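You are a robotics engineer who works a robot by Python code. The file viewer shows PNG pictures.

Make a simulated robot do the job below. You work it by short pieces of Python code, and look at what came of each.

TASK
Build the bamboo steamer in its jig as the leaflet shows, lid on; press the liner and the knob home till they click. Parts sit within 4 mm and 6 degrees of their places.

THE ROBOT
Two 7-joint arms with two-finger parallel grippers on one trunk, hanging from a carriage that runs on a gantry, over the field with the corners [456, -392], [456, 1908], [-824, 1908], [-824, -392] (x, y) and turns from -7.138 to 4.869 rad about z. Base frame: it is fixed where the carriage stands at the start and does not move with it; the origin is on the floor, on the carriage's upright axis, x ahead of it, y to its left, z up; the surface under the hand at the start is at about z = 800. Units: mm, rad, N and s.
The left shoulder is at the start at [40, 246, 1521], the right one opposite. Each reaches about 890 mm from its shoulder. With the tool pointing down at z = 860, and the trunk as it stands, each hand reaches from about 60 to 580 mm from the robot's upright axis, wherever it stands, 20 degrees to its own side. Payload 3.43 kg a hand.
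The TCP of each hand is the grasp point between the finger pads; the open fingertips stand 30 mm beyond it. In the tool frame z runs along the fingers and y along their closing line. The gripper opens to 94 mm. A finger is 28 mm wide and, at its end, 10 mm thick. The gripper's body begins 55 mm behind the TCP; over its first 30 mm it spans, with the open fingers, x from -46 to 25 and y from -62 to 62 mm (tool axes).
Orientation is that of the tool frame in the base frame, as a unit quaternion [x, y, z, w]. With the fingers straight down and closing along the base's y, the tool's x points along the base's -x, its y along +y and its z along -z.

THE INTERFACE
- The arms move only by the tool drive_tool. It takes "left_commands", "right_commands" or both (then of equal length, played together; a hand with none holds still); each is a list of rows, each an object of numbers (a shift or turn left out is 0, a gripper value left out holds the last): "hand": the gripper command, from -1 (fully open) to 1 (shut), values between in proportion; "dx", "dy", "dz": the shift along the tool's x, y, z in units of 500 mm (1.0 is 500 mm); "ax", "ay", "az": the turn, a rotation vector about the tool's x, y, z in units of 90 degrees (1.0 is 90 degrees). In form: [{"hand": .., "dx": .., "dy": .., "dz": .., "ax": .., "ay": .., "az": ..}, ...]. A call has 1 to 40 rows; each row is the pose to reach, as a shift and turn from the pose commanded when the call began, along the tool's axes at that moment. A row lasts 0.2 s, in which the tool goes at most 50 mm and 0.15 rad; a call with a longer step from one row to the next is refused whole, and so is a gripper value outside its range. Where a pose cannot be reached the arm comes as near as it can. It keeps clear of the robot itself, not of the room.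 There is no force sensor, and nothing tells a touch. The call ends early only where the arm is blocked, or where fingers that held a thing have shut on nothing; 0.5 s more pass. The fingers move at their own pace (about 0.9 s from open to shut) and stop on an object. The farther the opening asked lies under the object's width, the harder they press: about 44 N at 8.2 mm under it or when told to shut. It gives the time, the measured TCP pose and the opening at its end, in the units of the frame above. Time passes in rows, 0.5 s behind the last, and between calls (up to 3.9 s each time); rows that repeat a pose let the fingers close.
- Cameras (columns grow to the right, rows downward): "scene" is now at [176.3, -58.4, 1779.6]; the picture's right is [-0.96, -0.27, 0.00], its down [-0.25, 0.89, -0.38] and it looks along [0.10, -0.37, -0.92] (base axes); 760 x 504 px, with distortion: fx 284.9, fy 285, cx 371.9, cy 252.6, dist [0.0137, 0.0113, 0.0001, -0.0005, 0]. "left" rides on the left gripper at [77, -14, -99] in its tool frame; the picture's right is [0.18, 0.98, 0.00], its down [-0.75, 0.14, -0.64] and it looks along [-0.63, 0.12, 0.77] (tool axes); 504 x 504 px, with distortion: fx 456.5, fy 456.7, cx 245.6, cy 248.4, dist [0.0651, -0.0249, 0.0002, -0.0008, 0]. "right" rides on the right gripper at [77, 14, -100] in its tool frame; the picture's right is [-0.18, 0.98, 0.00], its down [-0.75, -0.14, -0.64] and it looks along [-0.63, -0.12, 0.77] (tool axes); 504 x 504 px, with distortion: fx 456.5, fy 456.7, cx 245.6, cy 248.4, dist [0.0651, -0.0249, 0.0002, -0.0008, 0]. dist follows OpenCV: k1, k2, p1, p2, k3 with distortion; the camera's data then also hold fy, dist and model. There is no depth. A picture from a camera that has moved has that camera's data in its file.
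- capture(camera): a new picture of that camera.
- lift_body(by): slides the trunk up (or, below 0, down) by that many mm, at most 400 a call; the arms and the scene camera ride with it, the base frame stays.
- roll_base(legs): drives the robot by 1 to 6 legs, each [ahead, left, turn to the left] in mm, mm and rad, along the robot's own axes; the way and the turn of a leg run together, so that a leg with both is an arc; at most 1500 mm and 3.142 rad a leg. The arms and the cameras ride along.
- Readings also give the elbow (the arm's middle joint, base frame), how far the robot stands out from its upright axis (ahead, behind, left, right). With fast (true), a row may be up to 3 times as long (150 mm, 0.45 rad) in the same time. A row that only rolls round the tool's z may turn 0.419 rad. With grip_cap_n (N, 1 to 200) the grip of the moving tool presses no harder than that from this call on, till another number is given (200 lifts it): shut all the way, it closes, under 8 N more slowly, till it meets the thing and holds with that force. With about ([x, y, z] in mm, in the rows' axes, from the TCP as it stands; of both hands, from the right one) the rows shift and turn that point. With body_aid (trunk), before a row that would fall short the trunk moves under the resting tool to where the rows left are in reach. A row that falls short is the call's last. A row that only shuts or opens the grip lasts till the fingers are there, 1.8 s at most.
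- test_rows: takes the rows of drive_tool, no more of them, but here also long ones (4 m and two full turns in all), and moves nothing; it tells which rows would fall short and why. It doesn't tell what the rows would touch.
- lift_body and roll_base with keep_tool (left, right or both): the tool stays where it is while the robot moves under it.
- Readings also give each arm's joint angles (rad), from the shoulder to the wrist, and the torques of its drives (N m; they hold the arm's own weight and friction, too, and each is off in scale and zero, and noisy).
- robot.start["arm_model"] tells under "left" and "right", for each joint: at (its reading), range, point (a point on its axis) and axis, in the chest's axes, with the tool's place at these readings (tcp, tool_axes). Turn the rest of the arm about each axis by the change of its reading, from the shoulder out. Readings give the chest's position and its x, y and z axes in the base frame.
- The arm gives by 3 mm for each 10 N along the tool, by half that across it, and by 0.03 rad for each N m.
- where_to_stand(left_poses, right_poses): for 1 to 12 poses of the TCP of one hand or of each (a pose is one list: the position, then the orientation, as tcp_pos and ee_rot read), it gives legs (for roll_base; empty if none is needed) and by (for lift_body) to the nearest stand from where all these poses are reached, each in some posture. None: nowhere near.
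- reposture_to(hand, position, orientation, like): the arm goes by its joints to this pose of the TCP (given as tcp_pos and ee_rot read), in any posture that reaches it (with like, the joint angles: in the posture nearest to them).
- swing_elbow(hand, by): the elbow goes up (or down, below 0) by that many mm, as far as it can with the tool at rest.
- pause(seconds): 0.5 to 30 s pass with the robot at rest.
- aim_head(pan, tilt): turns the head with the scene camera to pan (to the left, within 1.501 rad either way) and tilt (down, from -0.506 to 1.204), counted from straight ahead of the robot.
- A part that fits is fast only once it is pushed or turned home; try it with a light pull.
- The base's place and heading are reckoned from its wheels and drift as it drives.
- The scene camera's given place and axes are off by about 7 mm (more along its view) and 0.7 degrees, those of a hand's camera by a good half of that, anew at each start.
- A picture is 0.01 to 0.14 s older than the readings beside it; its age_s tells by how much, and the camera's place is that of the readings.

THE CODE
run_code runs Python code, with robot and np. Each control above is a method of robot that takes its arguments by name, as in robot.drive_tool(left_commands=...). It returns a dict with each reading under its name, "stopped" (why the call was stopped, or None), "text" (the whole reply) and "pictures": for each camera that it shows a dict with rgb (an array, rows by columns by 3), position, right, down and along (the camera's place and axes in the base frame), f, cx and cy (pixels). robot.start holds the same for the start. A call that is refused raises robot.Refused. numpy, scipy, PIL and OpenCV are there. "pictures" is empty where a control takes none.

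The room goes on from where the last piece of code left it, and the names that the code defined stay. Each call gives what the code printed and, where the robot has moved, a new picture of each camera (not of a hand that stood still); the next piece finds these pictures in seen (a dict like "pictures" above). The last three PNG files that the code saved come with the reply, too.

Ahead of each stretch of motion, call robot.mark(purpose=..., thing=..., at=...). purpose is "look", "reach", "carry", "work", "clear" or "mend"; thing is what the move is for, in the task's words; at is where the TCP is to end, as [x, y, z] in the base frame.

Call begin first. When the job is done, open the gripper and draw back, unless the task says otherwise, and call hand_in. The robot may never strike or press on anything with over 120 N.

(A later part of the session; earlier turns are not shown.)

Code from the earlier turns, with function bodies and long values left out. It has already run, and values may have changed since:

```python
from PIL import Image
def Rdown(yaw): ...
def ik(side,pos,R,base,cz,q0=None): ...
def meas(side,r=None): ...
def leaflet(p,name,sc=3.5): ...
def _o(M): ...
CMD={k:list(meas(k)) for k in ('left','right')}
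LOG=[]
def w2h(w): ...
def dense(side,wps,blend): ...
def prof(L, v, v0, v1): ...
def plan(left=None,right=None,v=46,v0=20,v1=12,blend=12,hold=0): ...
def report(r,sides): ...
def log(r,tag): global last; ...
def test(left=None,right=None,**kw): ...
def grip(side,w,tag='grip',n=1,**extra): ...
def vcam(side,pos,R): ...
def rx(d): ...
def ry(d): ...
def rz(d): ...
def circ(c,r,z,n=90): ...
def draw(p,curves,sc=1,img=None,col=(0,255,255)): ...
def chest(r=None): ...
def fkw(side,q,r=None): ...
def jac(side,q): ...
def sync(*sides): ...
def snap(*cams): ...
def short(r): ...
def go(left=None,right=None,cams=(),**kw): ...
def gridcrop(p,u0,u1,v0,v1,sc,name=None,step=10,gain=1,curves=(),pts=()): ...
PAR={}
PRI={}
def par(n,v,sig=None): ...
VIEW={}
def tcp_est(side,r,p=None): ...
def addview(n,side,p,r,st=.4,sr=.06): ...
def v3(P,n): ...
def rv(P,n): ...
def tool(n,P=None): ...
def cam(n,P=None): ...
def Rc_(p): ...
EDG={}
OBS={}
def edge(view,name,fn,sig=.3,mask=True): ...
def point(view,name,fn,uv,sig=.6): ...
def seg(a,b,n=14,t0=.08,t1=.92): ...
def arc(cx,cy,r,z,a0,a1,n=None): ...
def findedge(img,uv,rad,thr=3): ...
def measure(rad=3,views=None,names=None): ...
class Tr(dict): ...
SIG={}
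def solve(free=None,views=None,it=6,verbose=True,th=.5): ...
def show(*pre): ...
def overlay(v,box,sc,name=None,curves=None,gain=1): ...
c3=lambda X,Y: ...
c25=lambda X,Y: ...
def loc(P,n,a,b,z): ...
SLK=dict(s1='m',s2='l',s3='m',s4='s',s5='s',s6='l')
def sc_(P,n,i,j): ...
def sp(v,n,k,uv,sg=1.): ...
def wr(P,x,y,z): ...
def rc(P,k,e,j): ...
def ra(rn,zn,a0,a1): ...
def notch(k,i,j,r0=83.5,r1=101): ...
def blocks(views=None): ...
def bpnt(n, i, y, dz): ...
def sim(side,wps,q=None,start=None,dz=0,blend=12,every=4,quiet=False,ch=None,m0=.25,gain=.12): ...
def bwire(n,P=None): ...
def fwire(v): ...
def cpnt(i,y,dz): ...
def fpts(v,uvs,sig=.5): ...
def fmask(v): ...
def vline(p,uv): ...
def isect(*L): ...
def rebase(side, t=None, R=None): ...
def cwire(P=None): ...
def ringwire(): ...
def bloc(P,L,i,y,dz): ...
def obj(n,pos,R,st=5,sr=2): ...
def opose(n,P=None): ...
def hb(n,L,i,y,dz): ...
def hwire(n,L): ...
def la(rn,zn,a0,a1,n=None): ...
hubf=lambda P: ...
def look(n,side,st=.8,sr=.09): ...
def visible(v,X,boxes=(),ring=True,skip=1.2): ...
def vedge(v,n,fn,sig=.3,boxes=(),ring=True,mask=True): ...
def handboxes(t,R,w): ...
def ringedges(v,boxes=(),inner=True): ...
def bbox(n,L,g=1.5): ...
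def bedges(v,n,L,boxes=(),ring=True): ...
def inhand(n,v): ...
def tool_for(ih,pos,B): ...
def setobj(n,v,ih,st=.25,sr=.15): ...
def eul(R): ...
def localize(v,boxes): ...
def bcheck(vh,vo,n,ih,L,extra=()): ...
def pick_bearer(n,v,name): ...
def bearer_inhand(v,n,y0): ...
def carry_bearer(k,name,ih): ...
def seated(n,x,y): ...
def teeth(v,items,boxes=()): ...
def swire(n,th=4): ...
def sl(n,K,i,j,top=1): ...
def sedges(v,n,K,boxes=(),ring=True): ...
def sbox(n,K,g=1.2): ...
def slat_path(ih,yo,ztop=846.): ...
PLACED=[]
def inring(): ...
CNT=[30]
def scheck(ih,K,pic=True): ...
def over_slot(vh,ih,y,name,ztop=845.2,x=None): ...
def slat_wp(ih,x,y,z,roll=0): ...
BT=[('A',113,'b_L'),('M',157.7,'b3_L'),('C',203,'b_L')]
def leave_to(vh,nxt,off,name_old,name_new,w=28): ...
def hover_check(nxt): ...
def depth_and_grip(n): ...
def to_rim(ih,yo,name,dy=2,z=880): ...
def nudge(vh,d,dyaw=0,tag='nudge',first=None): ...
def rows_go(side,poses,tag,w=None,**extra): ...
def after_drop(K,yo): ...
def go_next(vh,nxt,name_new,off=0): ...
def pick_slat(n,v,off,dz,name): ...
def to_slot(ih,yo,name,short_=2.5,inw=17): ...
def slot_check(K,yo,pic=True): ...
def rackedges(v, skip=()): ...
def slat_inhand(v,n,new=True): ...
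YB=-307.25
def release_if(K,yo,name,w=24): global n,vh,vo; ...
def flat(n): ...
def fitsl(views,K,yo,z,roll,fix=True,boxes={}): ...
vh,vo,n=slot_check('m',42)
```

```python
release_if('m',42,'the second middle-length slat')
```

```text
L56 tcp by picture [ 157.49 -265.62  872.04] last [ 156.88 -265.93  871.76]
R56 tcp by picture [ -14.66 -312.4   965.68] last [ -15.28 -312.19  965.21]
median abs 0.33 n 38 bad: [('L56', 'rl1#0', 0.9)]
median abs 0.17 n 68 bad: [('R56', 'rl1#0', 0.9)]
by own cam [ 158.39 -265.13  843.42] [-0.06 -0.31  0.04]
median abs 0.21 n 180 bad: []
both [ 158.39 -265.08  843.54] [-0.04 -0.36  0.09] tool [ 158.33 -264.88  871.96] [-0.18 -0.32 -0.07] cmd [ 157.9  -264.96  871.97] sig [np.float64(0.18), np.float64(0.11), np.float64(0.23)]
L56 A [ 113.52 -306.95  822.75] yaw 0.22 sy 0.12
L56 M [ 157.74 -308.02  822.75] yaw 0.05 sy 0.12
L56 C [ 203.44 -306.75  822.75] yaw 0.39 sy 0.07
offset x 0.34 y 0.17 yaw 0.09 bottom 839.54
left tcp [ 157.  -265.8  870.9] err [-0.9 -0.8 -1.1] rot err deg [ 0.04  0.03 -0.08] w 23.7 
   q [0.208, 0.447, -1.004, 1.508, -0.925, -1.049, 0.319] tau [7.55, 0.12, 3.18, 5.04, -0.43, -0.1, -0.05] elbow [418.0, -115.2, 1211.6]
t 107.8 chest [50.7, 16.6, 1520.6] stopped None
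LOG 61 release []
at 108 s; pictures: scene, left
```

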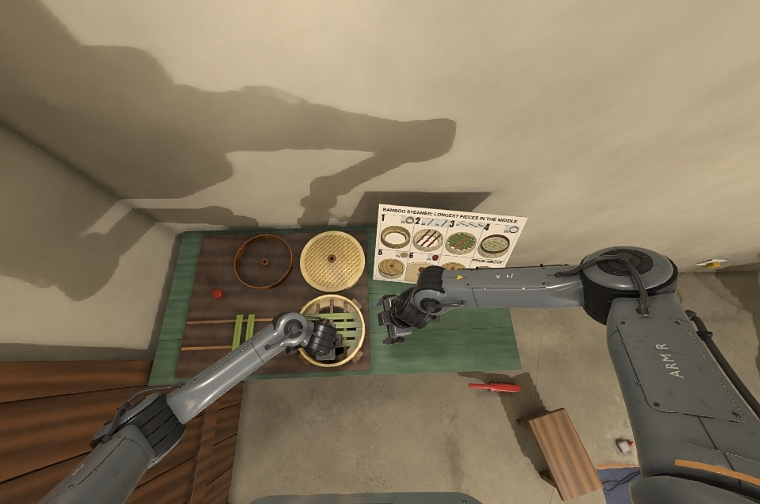

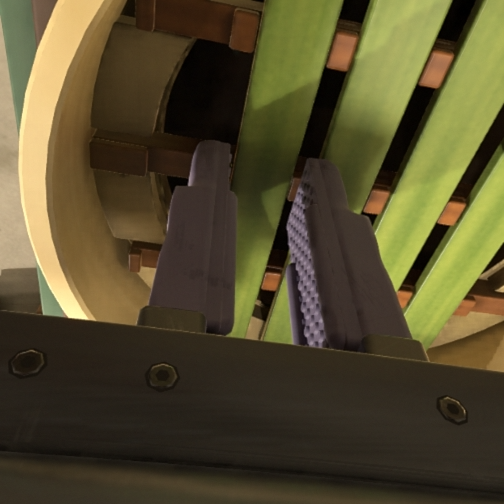

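```python
vh,vo,n=after_drop('m',42)
print(SLK, {k:round(v,2) for k,v in PAR.items() if k.startswith(('sl_','s4','s5'))})
```

```text
L57 tcp by picture [ 157.28 -265.61  872.05] last [ 156.75 -265.96  871.77]
R57 tcp by picture [ -14.77 -312.51  965.67] last [ -15.46 -312.27  965.23]
median abs 0.22 n 34 bad: []
median abs 0.13 n 68 bad: [('R57', 'rl1#0', 0.8)]
median abs 0.21 n 195 bad: []
slat [ 158.05 -265.17  838.97] [ 1.54 -0.33  0.1 ] tool [ 158.26 -264.95  872.03]
{'s1': 'm', 's2': 'l', 's3': 'm', 's4': 's', 's5': 's', 's6': 'l'} {'sl_w': np.float64(19.74), 'sl_z': np.float64(823.78), 'sl_l': np.float64(191.79), 'sl_m': np.float64(168.1), 'sl_s': np.float64(116.39), 's4_x': np.float64(420.07), 's4_y': np.float64(-310.17), 's4_a': np.float64(-0.05), 's5_x': np.float64(458.1), 's5_y': np.float64(-310.22), 's5_a': np.float64(-0.05), 'sl_t': np.float64(3.94)}
at 108 s; pictures: a.png
```

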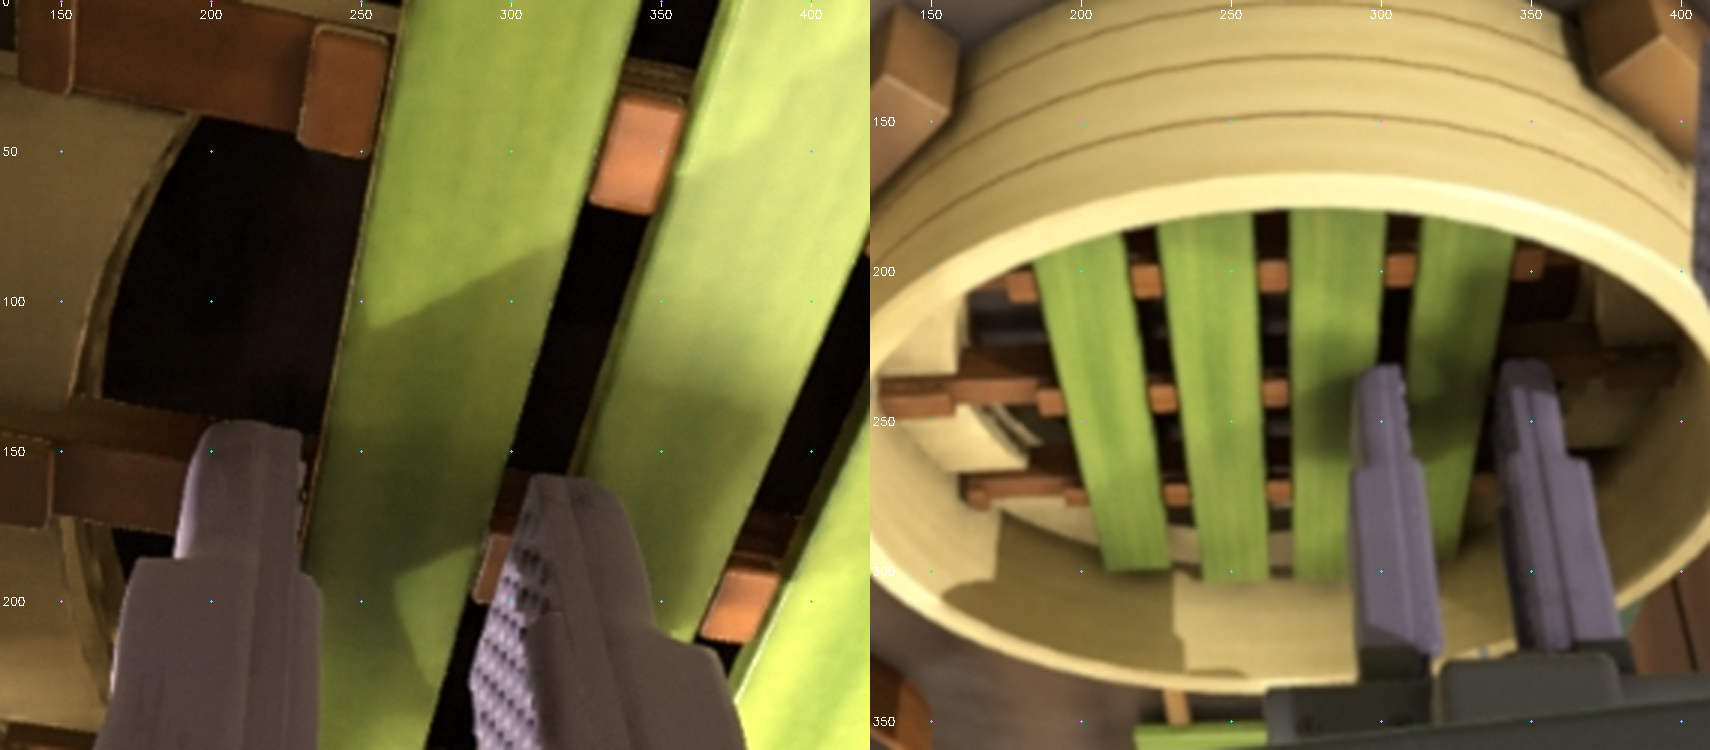

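```python
PLACED.append((n,'m'))
go_next(vh,'s4','the first short slat')
```

```text
worst margin 0.21 j5 err 0.0 smin 0.064 [-0.1   0.6  -0.23  1.37 -0.93 -0.86  1.16] elbow [ 481.  -35. 1235.]
left tcp [ 420.9 -310.7  860.6] err [ 0.8 -0.5 -0.4] rot err deg [ 0.41  0.08 -0.16] w 26.9 
   q [-0.096, 0.599, -0.229, 1.358, -0.942, -0.859, 1.159] tau [5.23, 10.03, 4.51, 4.4, -0.37, 0.04, -0.09] elbow [482.7, -39.8, 1236.4]
t 111.8 chest [50.8, 16.6, 1520.6] stopped None
LOG 62 hover s4 []
at 112 s; pictures: scene, left
```

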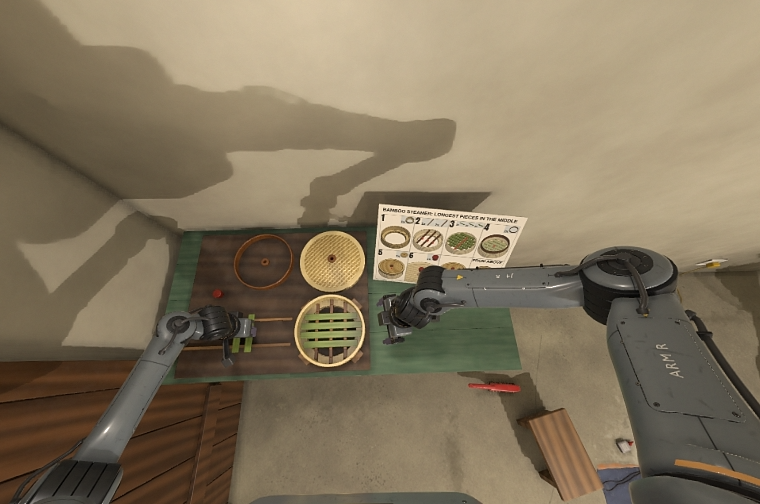

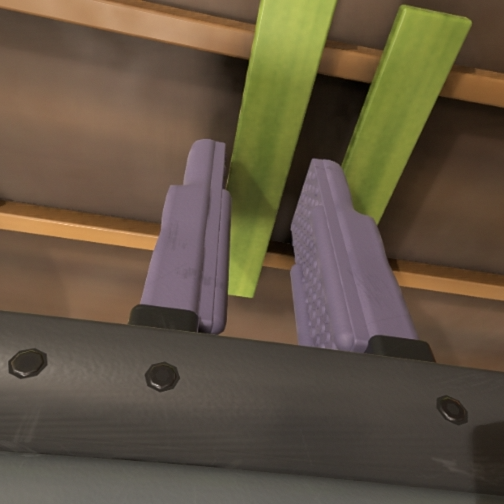

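```python
vh,vo=hover_check('s4')
```

```text
L58 tcp by picture [ 420.5  -309.77  861.33] last [ 420.67 -310.49  860.45]
median abs 0.16 n 60 bad: []
L58_tx=0.34(0.09)  L58_rx=0.00(0.08)  L58_ty=-0.26(0.09)  L58_ry=-0.05(0.07)  L58_tz=-0.77(0.16)  L58_rz=-0.01(0.05)
tool [ 420.84 -310.03  860.56] [ 0.32  0.12 -0.09] slat 420.0692449216695 -310.1739025768945
R58 tcp by picture [ -14.67 -312.4   965.67] last [ -15.28 -312.19  965.21]
median abs 0.19 n 102 bad: []
R58 A [ 113.   -307.12  822.75] yaw 0.01 sy 0.18
R58 M [ 156.96 -307.13  822.75] yaw 0.02 sy 0.16
R58 C [ 202.34 -307.45  822.75] yaw 0.03 sy 0.18
at 112 s; pictures: a.png
```

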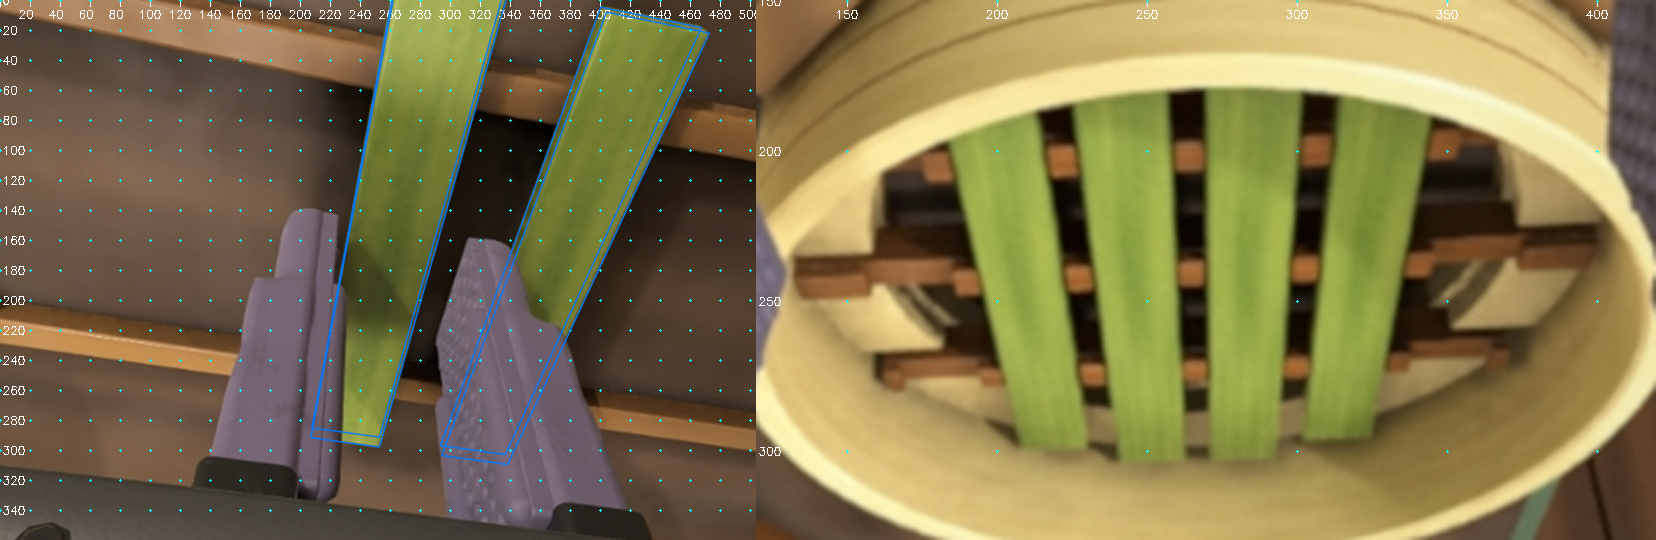

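```python
pick_slat('s4',vh,0,2.2,'the first short slat')
```

```text
left tcp [ 419.3 -310.7  850.2] err [-0.8 -0.5 -1.4] rot err deg [-0.24  0.24 -0.16] w 26.9 
   q [-0.089, 0.593, -0.253, 1.33, -0.888, -0.841, 1.122] tau [6.26, 9.0, 4.41, 3.68, -0.42, -0.01, -0.04] elbow [479.6, -37.7, 1233.5]
t 112.7 chest [50.8, 16.6, 1520.6] stopped None
LOG 63 at s4 []
left tcp [ 419.1 -310.8  850.1] err [-1.  -0.6 -1.5] rot err deg [-0.24  0.24 -0.16] w 18.7 
   q [-0.089, 0.593, -0.253, 1.33, -0.888, -0.841, 1.122] tau [5.49, 9.12, 4.09, 3.98, -0.49, -0.05, -0.02] elbow [479.6, -37.7, 1233.5]
t 113.2 chest [50.7, 16.6, 1520.6] stopped None
LOG 64 grip s4 []
at 113 s; pictures: scene, left
```

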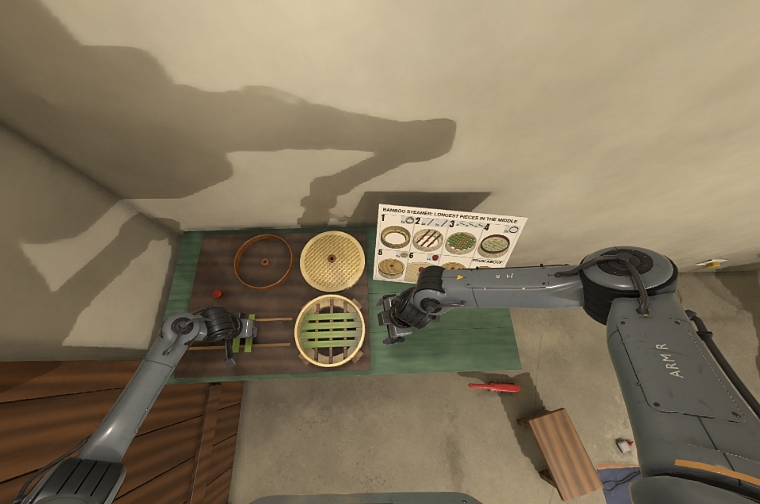

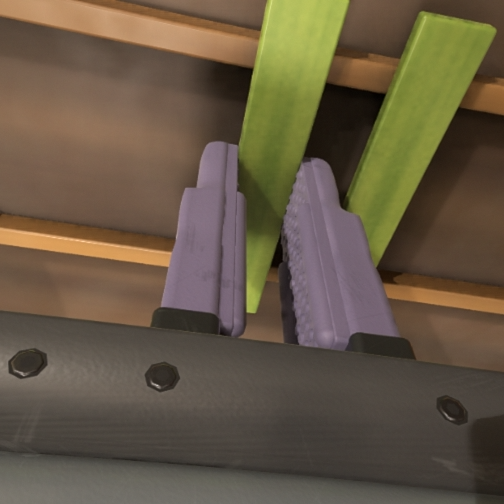

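```python
CNT[0]+=1;v='L%d'%CNT[0];IH=slat_inhand(v,'s4');print(tool(v)[0],eul(tool(v)[1]@Rdown(0).T))
rebase('left',*tool(v))
p0=CMD['left'][0];yo=-70;sg=-1;pe,R_=tool_for(IH,[PAR['rg_x']+.3,YB+yo-sg*2.5,847.5],rz(-90));X,Y,Z=pe;Yi=YB+yo-sg*17
W=[(p0+[0,0,40],),([p0[0]-40,p0[1],927],Rdown(-3)),([X+3,Yi,925],R_),([X,Yi,905],),([X,Yi,Z+9],),(pe,)]
sim('left',W,quiet=True,blend=5)
for l in LOG[-22:]: print(l.get('tag'))
```

```text
L59 tcp by picture [ 418.73 -311.04  850.02] last [ 418.79 -311.47  850.47]
median abs 0.13 n 34 bad: []
L59_tx=0.10(0.15)  L59_rx=0.00(0.09)  L59_ty=0.32(0.10)  L59_ry=-0.10(0.07)  L59_tz=0.49(0.22)  L59_rz=-0.07(0.05)
in hand [ 0.63  0.07 26.64] [ 0.2  -0.08  0.04] slat [ 418.86 -310.17  823.87]
[ 418.83 -310.71  850.51] [-0.2   0.08 -0.05]
  worst margin 0.19 j5 err 0.0 smin 0.080 [ 0.43  0.33 -0.98  1.19 -1.   -0.91  0.25] elbow [ 377. -185. 1229.]
s6 over slot
s6 in
s6 in 2
s6 unload
release s6
hover s1
at s1
grip s1
the first middle-length slat near slot
s1 over slot
s1 centre
release
hover s3
at s3
grip s3
the second middle-length slat near slot
s3 over slot
s3 centre
release
hover s4
at s4
grip s4
at 113 s; pictures: b.png
```

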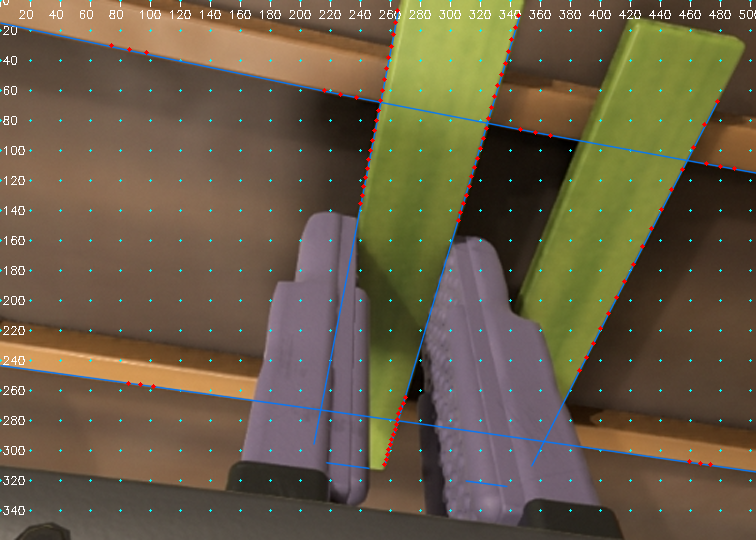

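```python
to_slot((IH[0]+[1.0,0,0.3],IH[1]),-70,'the first short slat')
```

```text
worst margin 0.19 j5 err 0.0 smin 0.080 [ 0.43  0.33 -0.98  1.19 -1.   -0.91  0.25] elbow [ 376. -186. 1229.]
[[ 192. -353.  925.]
 [ 173. -357.  925.]
 [ 158. -360.  913.]
 [ 157. -360.  890.]
 [ 157. -366.  880.]
 [ 157. -371.  877.]
 [ 157. -375.  874.]]
left tcp [ 156.3 -376.5  875.9] err [-0.5 -1.8  1.5] rot err deg [-0.08  0.03  0.04] w 18.7 
   q [0.405, 0.312, -0.918, 1.19, -0.997, -0.953, 0.208] tau [11.63, -0.46, 3.72, 4.79, -0.43, -0.19, 0.01] elbow [376.0, -178.0, 1224.2]
t 117.4 chest [50.7, 16.5, 1520.6] stopped None
LOG 65 the first short slat near slot []
at 117 s; pictures: scene, left
```

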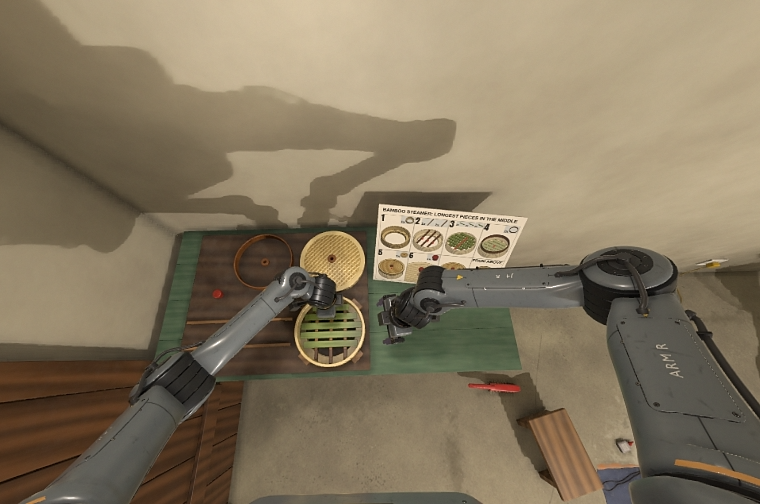

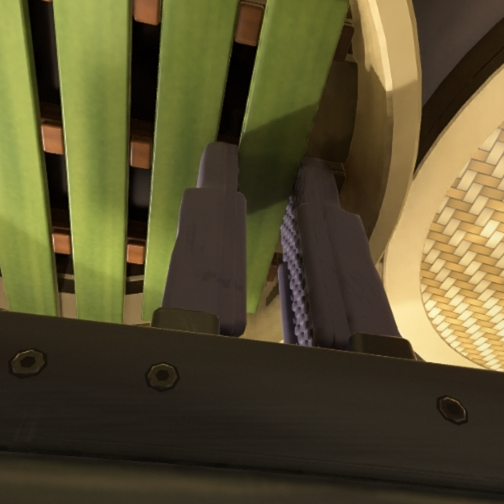

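```python
vh,vo,n=slot_check('s',-70);print(tool(vh)[0])
```

```text
L60 tcp by picture [ 156.38 -375.79  876.02] last [ 155.83 -376.8   876.07]
R60 tcp by picture [ -14.88 -312.62  965.66] last [ -15.46 -312.4   965.25]
median abs 0.17 n 9 bad: []
median abs 0.17 n 67 bad: []
by own cam [ 157.87 -376.49  849.37] [-0.13 -0.06  0.17]
median abs 0.24 n 162 bad: []
both [ 157.86 -376.53  849.57] [-0.15 -0.12  0.06] tool [ 157.17 -376.63  875.52] [-0.05  0.16  0.15] cmd [ 156.81 -374.72  874.45] sig [np.float64(0.28), np.float64(0.22), np.float64(0.43)]
L60 A [ 112.85 -307.72  822.75] yaw 0.00 sy 0.09
L60 M [ 157.42 -307.87  822.75] yaw 0.08 sy 0.08
L60 C [ 203.   -307.72  822.75] yaw -0.00 sy 0.13
offset x -0.18 y 0.72 yaw 0.06 bottom 845.57
[ 157.17 -376.63  875.52]
at 117 s; pictures: a.png
```

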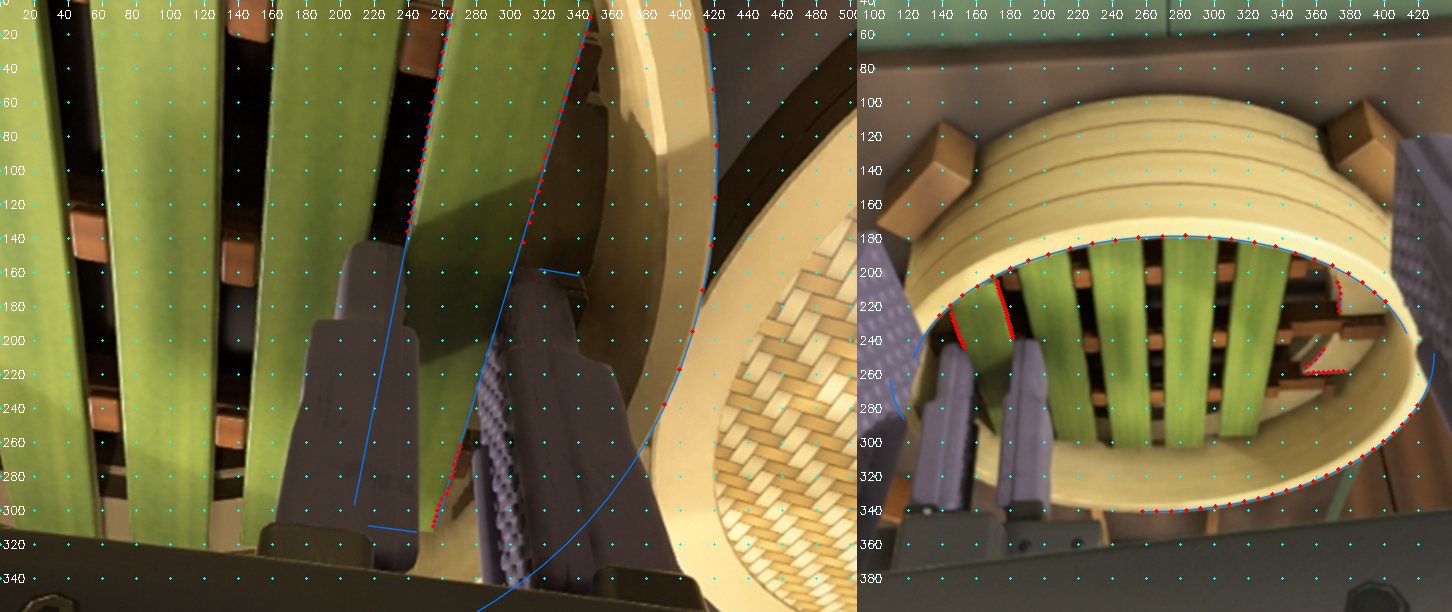

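```python
for nm,x,L in BT: seated('F'+nm,x,YB)
def dropT(v):
    for k in [k for k in EDG if k[0]==v and k[1].startswith('T')]: EDG.pop(k);OBS.pop(k,None)
def loc_teeth(v,boxes,verbose=True):
    dropT(v)
    for nm,x,L in BT: bedges(v,'F'+nm,L,boxes)
    for rad in (3,2): measure(rad,[v],['F']);solve(free=[v+'_'],views=[v],verbose=False)
def refine(K,yo):
    bx=[sbox(n,K,2)]+[sbox(a,K_,0) for a,K_ in PLACED]
    for v in (vh,vo):
        for k in [k for k in EDG if k[0]==v and k[1].startswith(n)]: EDG.pop(k);OBS.pop(k,None)
    loc_teeth(vh,bx);loc_teeth(vo,bx+handboxes(*tool(vh),19));setobj(n,vh,IH,.25,.2)
    t,R=opose(n);print('own cam: offset x %.2f y %.2f yaw %.2f bottom %.2f'%(t[0]-PAR['rg_x'],t[1]-YB-yo,eul(R@rz(90))[2],t[2]-4),'tool',tool(vh)[0],[round(SIG[vh+'_t'+a],2) for a in 'xyz'])
    sedges(vh,n,K);sedges(vo,n,K,handboxes(*tool(vh),19))
    for rad in (3,2): measure(rad,[vh,vo],[n]);solve(free=[n+'_',vh+'_',vo+'_'],views=[vh,vo],th=1.2,verbose=rad==2)
    t,R=opose(n);print('both: offset x %.2f y %.2f yaw %.2f bottom %.2f'%(t[0]-PAR['rg_x'],t[1]-YB-yo,eul(R@rz(90))[2],t[2]-4),'tool',tool(vh)[0])
refine('s',-70)
Image.fromarray(np.hstack([overlay(vh,(0,504,0,360),2),overlay(vo,(100,340,150,330),4)])).save('a.png')
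```

```text
own cam: offset x 0.25 y 0.94 yaw 0.24 bottom 845.45 tool [ 157.73 -376.21  876.1 ] [np.float64(0.15), np.float64(0.08), np.float64(0.13)]
median abs 0.39 n 271 bad: [('R60', 'FAtt0#0', 1.4), ('R60', 'FMtt-1#0', 1.4), ('R60', 'FMtt0#0', 1.6), ('R60', 'FMtt1#0', 1.5), ('R60', 'FCtt0#0', 1.5), ('R60', 'FCtt1#0', 1.5)]
both: offset x 0.25 y 0.93 yaw 0.30 bottom 845.65 tool [ 157.71 -376.24  876.06]
at 117 s; pictures: a.png
```

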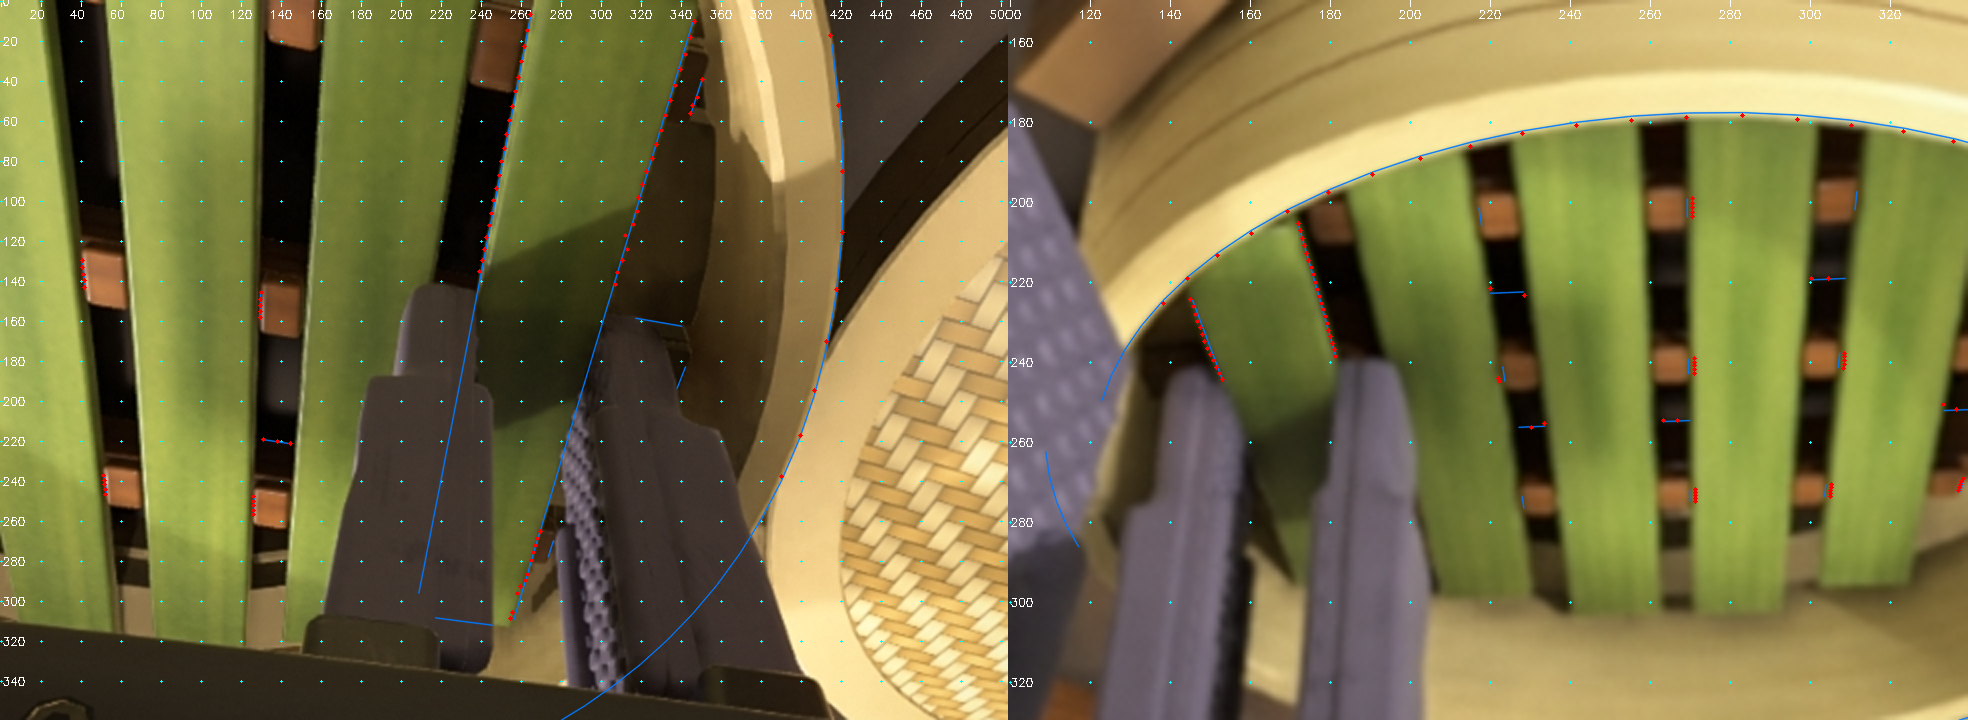

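```python
nudge(vh,[0,-.95,-4.3],-.05,'s4 over slot')
```

```text
left tcp [ 155.3 -376.3  870.4] err [-2.4  0.9 -1.4] rot err deg [ 0.05 -0.02 -0.14] w 18.7 
   q [0.407, 0.309, -0.93, 1.175, -0.976, -0.946, 0.194] tau [11.53, -0.66, 3.58, 4.9, -0.39, -0.19, -0.05] elbow [372.4, -177.7, 1225.2]
t 118.0 chest [50.7, 16.6, 1520.6] stopped None
LOG 66 s4 over slot []
at 118 s; pictures: scene, left
```

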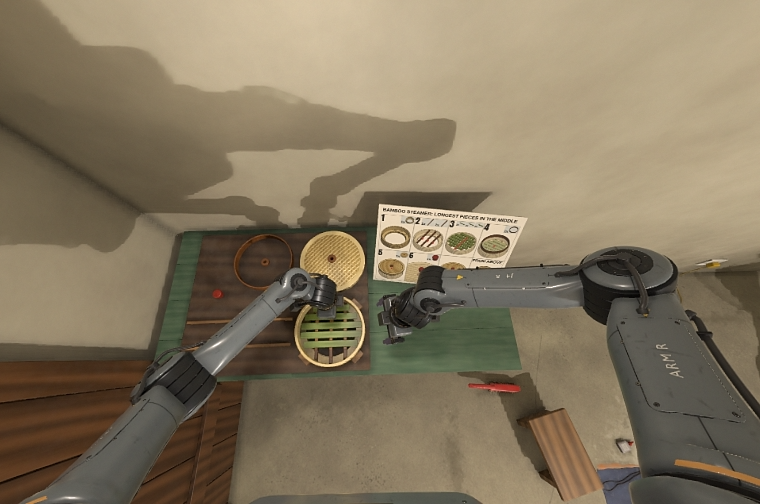

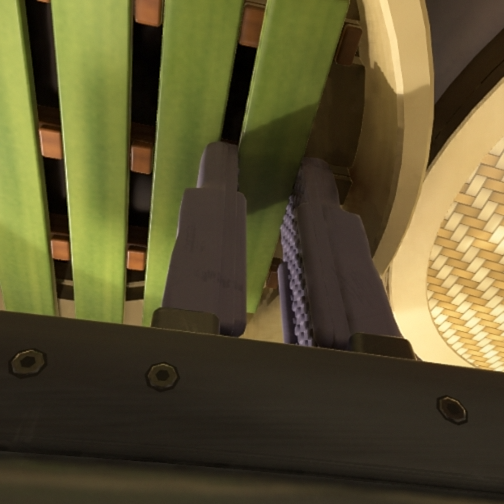

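```python
def refine(K,yo):
    bx=[sbox(n,K,2)]+[sbox(a,K_,0) for a,K_ in PLACED]
    for v in (vh,vo):
        for k in [k for k in EDG if k[0]==v and k[1].startswith(n)]: EDG.pop(k);OBS.pop(k,None)
    loc_teeth(vh,bx);setobj(n,vh,IH,.25,.2)
    t,R=opose(n);print('own cam: offset x %.2f y %.2f yaw %.2f bottom %.2f'%(t[0]-PAR['rg_x'],t[1]-YB-yo,eul(R@rz(90))[2],t[2]-4),'tool',tool(vh)[0],[round(SIG[vh+'_t'+a],2) for a in 'xyz'])
    sedges(vh,n,K);sedges(vo,n,K,handboxes(*tool(vh),19))
    for rad in (3,2): measure(rad,[vh,vo],[n]);solve(free=[n+'_',vh+'_',vo+'_'],views=[vh,vo],th=1.2,verbose=rad==2)
    t,R=opose(n);print('both: offset x %.2f y %.2f yaw %.2f bottom %.2f'%(t[0]-PAR['rg_x'],t[1]-YB-yo,eul(R@rz(90))[2],t[2]-4),'tool',tool(vh)[0])
    Image.fromarray(np.hstack([overlay(vh,(0,504,0,360),2),overlay(vo,(100,340,150,330) if yo<0 else (190,430,150,330),4)])).save('a.png')
vh,vo,n=slot_check('s',-70,False);refine('s',-70)
```

```text
L61 tcp by picture [ 156.58 -374.61  871.11] last [ 155.3  -376.4   870.97]
R61 tcp by picture [ -14.88 -312.52  965.66] last [ -15.54 -312.32  965.23]
median abs 0.2 n 11 bad: []
median abs 0.19 n 67 bad: []
by own cam [ 157.19 -375.31  844.87] [-0.17 -0.06  0.17]
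median abs 0.26 n 160 bad: []
both [ 157.19 -375.44  845.1 ] [-0.18 -0.13  0.15] tool [ 156.44 -375.44  871.04] [-0.1   0.15  0.13] cmd [ 157.71 -377.19  871.76] sig [np.float64(0.22), np.float64(0.22), np.float64(0.39)]
L61 A [ 112.95 -307.51  822.75] yaw 0.02 sy 0.09
L61 M [ 157.7  -307.72  822.75] yaw 0.01 sy 0.08
L61 C [ 203.   -307.55  822.75] yaw 0.02 sy 0.11
offset x -0.86 y 1.81 yaw 0.15 bottom 841.10
own cam: offset x -0.71 y 1.99 yaw 0.21 bottom 840.82 tool [ 156.76 -375.14  871.47] [np.float64(0.12), np.float64(0.08), np.float64(0.13)]
median abs 0.27 n 187 bad: []
both: offset x -0.71 y 2.00 yaw 0.24 bottom 841.00 tool [ 156.76 -375.15  871.42]
at 118 s; pictures: a.png
```

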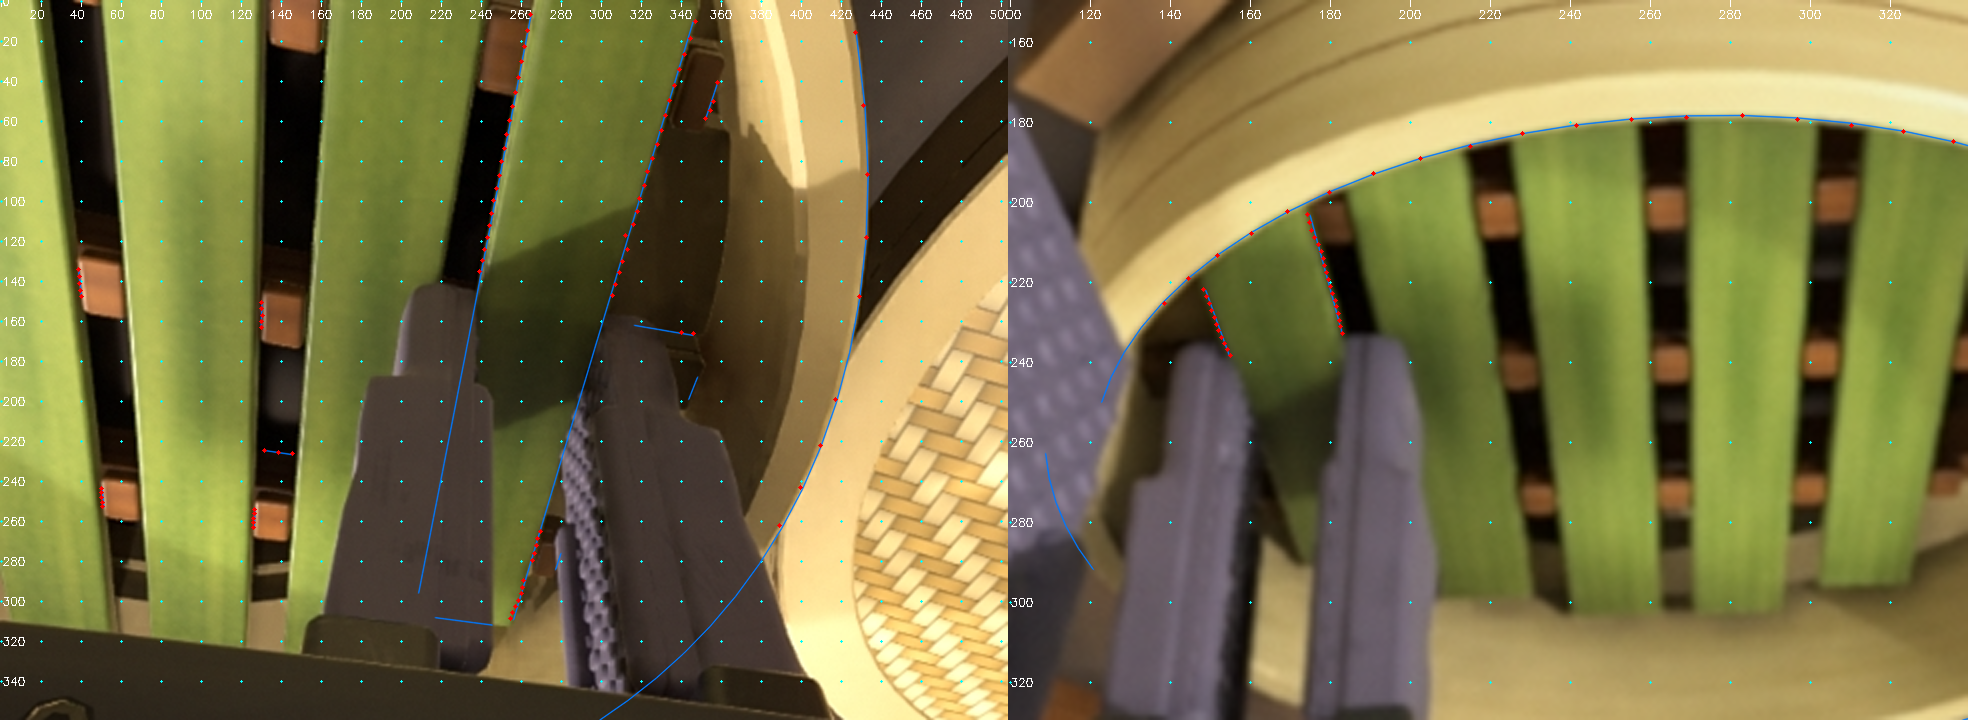

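```python
nudge(vh,[.6,-1.9,0],-.1,'s4 centre')
```

```text
left tcp [ 156.3 -378.   871. ] err [-1.1 -0.9 -0.4] rot err deg [ 0.1  -0.02 -0.41] w 18.7 
   q [0.412, 0.305, -0.932, 1.166, -0.976, -0.942, 0.183] tau [12.21, -1.03, 3.51, 4.2, -0.43, -0.01, -0.08] elbow [371.9, -177.6, 1225.0]
t 118.6 chest [50.7, 16.5, 1520.6] stopped None
LOG 67 s4 centre []
at 119 s; pictures: scene
```

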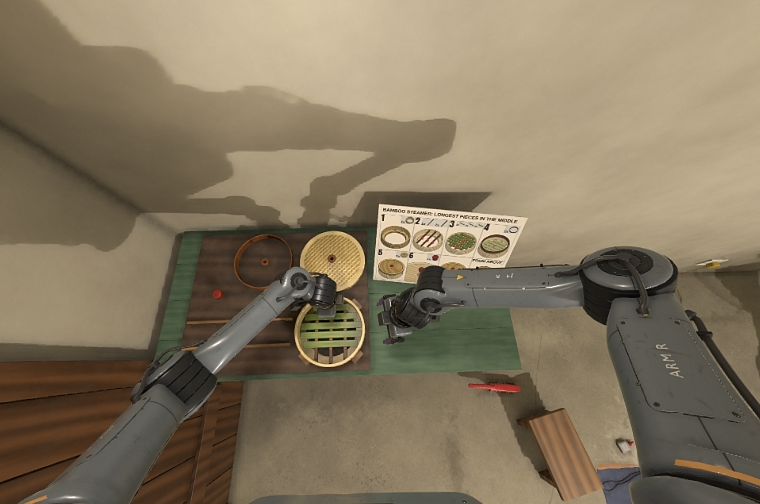

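```python
vh,vo,n=slot_check('s',-70,False);refine('s',-70)
```

```text
L62 tcp by picture [ 156.21 -379.09  871.53] last [ 155.41 -378.02  871.11]
R62 tcp by picture [ -14.88 -312.73  965.66] last [ -15.46 -312.45  965.25]
median abs 0.13 n 6 bad: []
median abs 0.17 n 67 bad: []
by own cam [ 157.68 -378.61  844.15] [-0.14 -0.05 -0.45]
median abs 0.25 n 153 bad: []
both [ 157.68 -378.64  844.36] [-0.15 -0.14 -0.51] tool [ 157.08 -378.67  870.29] [-0.06  0.16 -0.49] cmd [ 157.36 -377.05  871.42] sig [np.float64(0.29), np.float64(0.21), np.float64(0.44)]
L62 A [ 114.2  -307.23  822.75] yaw 0.06 sy 0.09
L62 M [ 157.7  -307.05  822.75] yaw -0.00 sy 0.09
L62 C [ 203.   -306.99  822.75] yaw -0.00 sy 0.09
offset x -0.37 y -1.39 yaw -0.51 bottom 840.36
own cam: offset x -1.30 y -1.78 yaw -0.51 bottom 840.04 tool [ 156.22 -378.93  870.69] [np.float64(0.13), np.float64(0.07), np.float64(0.13)]
median abs 0.25 n 180 bad: []
both: offset x -1.29 y -1.69 yaw -0.54 bottom 840.16 tool [ 156.2  -378.93  870.62]
at 119 s; pictures: a.png
```

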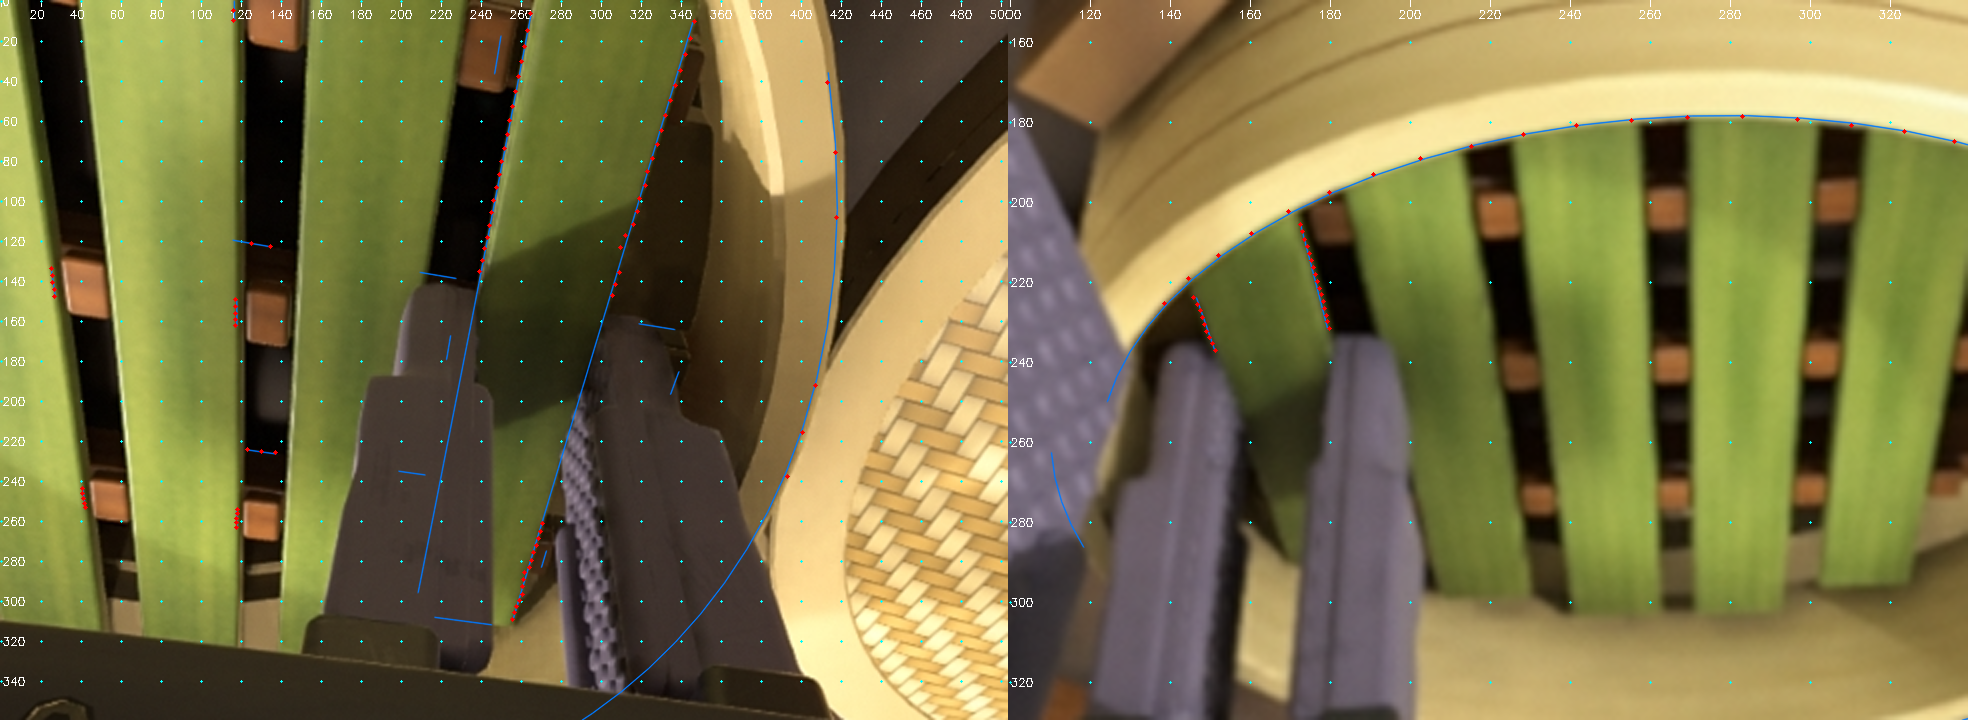

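```python
def reinit(v,t,R=None):
    for k in [k for k in EDG if k[0]==v]: EDG.pop(k);OBS.pop(k,None)
    d=np.array(t)-VIEW[v]['t']
    for a,x in zip('xyz',d): PAR[v+'_t'+a]=x
    for a in 'xyz': PAR[v+'_r'+a]=0
reinit(vh,CMD['left'][0]+[0,-.3,0]);setobj(n,vh,IH)
for a in 'xyz': PRI[vh+'_r'+a]=(0,.2)
localize(vh,[sbox(n,'s',3)]+inring());print(tool(vh)[0]);setobj(n,vh,IH)
refine('s',-70)
```

```text
median abs 0.1 n 7 bad: []
[ 156.13 -377.98  871.  ]
own cam: offset x -0.97 y -0.53 yaw -0.37 bottom 840.82 tool [ 156.45 -377.67  871.47] [np.float64(0.22), np.float64(0.12), np.float64(0.19)]
median abs 0.23 n 181 bad: []
both: offset x -0.97 y -0.51 yaw -0.34 bottom 841.00 tool [ 156.46 -377.71  871.37]
at 119 s; pictures: a.png
```

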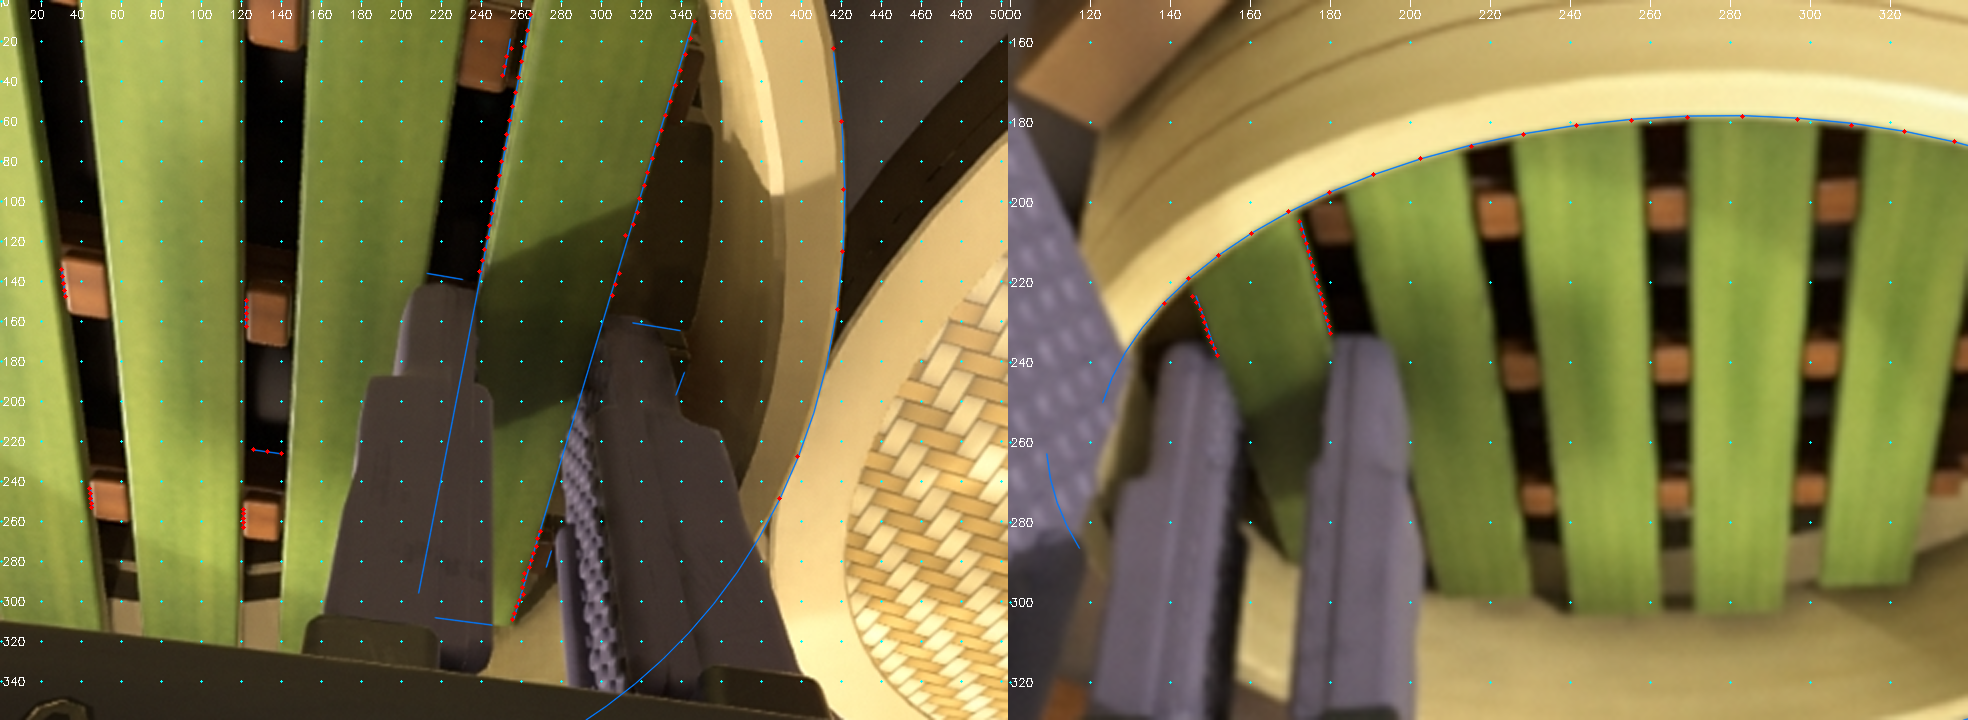

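```python
nudge(vh,[.8,.3,0],.2,'s4 centre 2')
```

```text
left tcp [ 157.4 -377.5  871. ] err [ 0.1 -0.1 -0.4] rot err deg [0.03 0.05 0.33] w 18.7 
   q [0.41, 0.307, -0.929, 1.168, -0.976, -0.942, 0.19] tau [11.81, -0.39, 3.69, 4.63, -0.43, -0.06, -0.04] elbow [371.7, -178.3, 1225.4]
t 119.1 chest [50.8, 16.6, 1520.6] stopped None
LOG 68 s4 centre 2 []
at 119 s; pictures: scene
```

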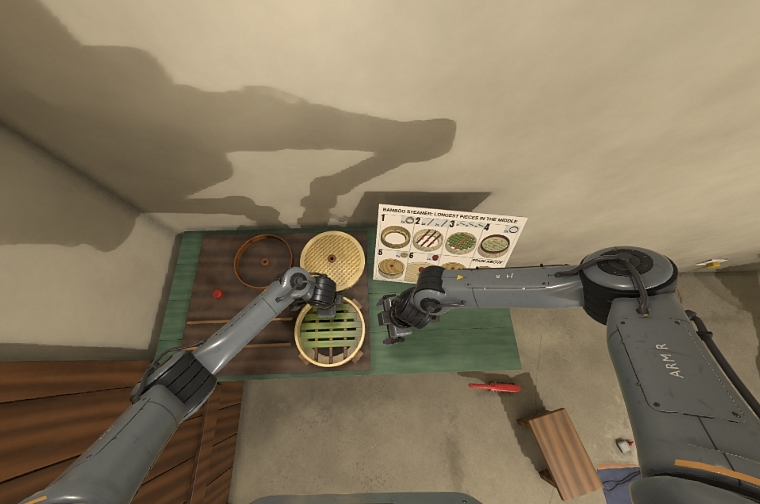

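```python
def check2(K,yo):
    global vh,vo,n
    CNT[0]+=1;vh,vo,n='L%d'%CNT[0],'R%d'%CNT[0],'u%d'%CNT[0]
    look(vh,'left');look(vo,'right');reinit(vh,CMD['left'][0]*.7+VIEW[vh]['t']*.3);setobj(n,vh,IH)
    for a in 'xyz': PRI[vh+'_r'+a]=(0,.15)
    localize(vh,[sbox(n,K,3)]+inring());setobj(n,vh,IH);localize(vo,[sbox(n,K,3)]+inring()+handboxes(*tool(vh),19));refine(K,yo)
check2('s',-70)
```

```text
L63 tcp by picture [ 157.65 -377.67  870.46] last [ 156.53 -377.67  871.11]
R63 tcp by picture [ -14.77 -312.51  965.67] last [ -15.33 -312.27  965.23]
median abs 0.14 n 8 bad: []
median abs 0.17 n 67 bad: []
own cam: offset x 0.39 y -0.14 yaw 0.29 bottom 840.76 tool [ 157.84 -377.28  871.41] [np.float64(0.17), np.float64(0.1), np.float64(0.15)]
median abs 0.23 n 190 bad: []
both: offset x 0.39 y -0.10 yaw 0.30 bottom 840.91 tool [ 157.85 -377.3   871.35]
at 119 s; pictures: a.png
```

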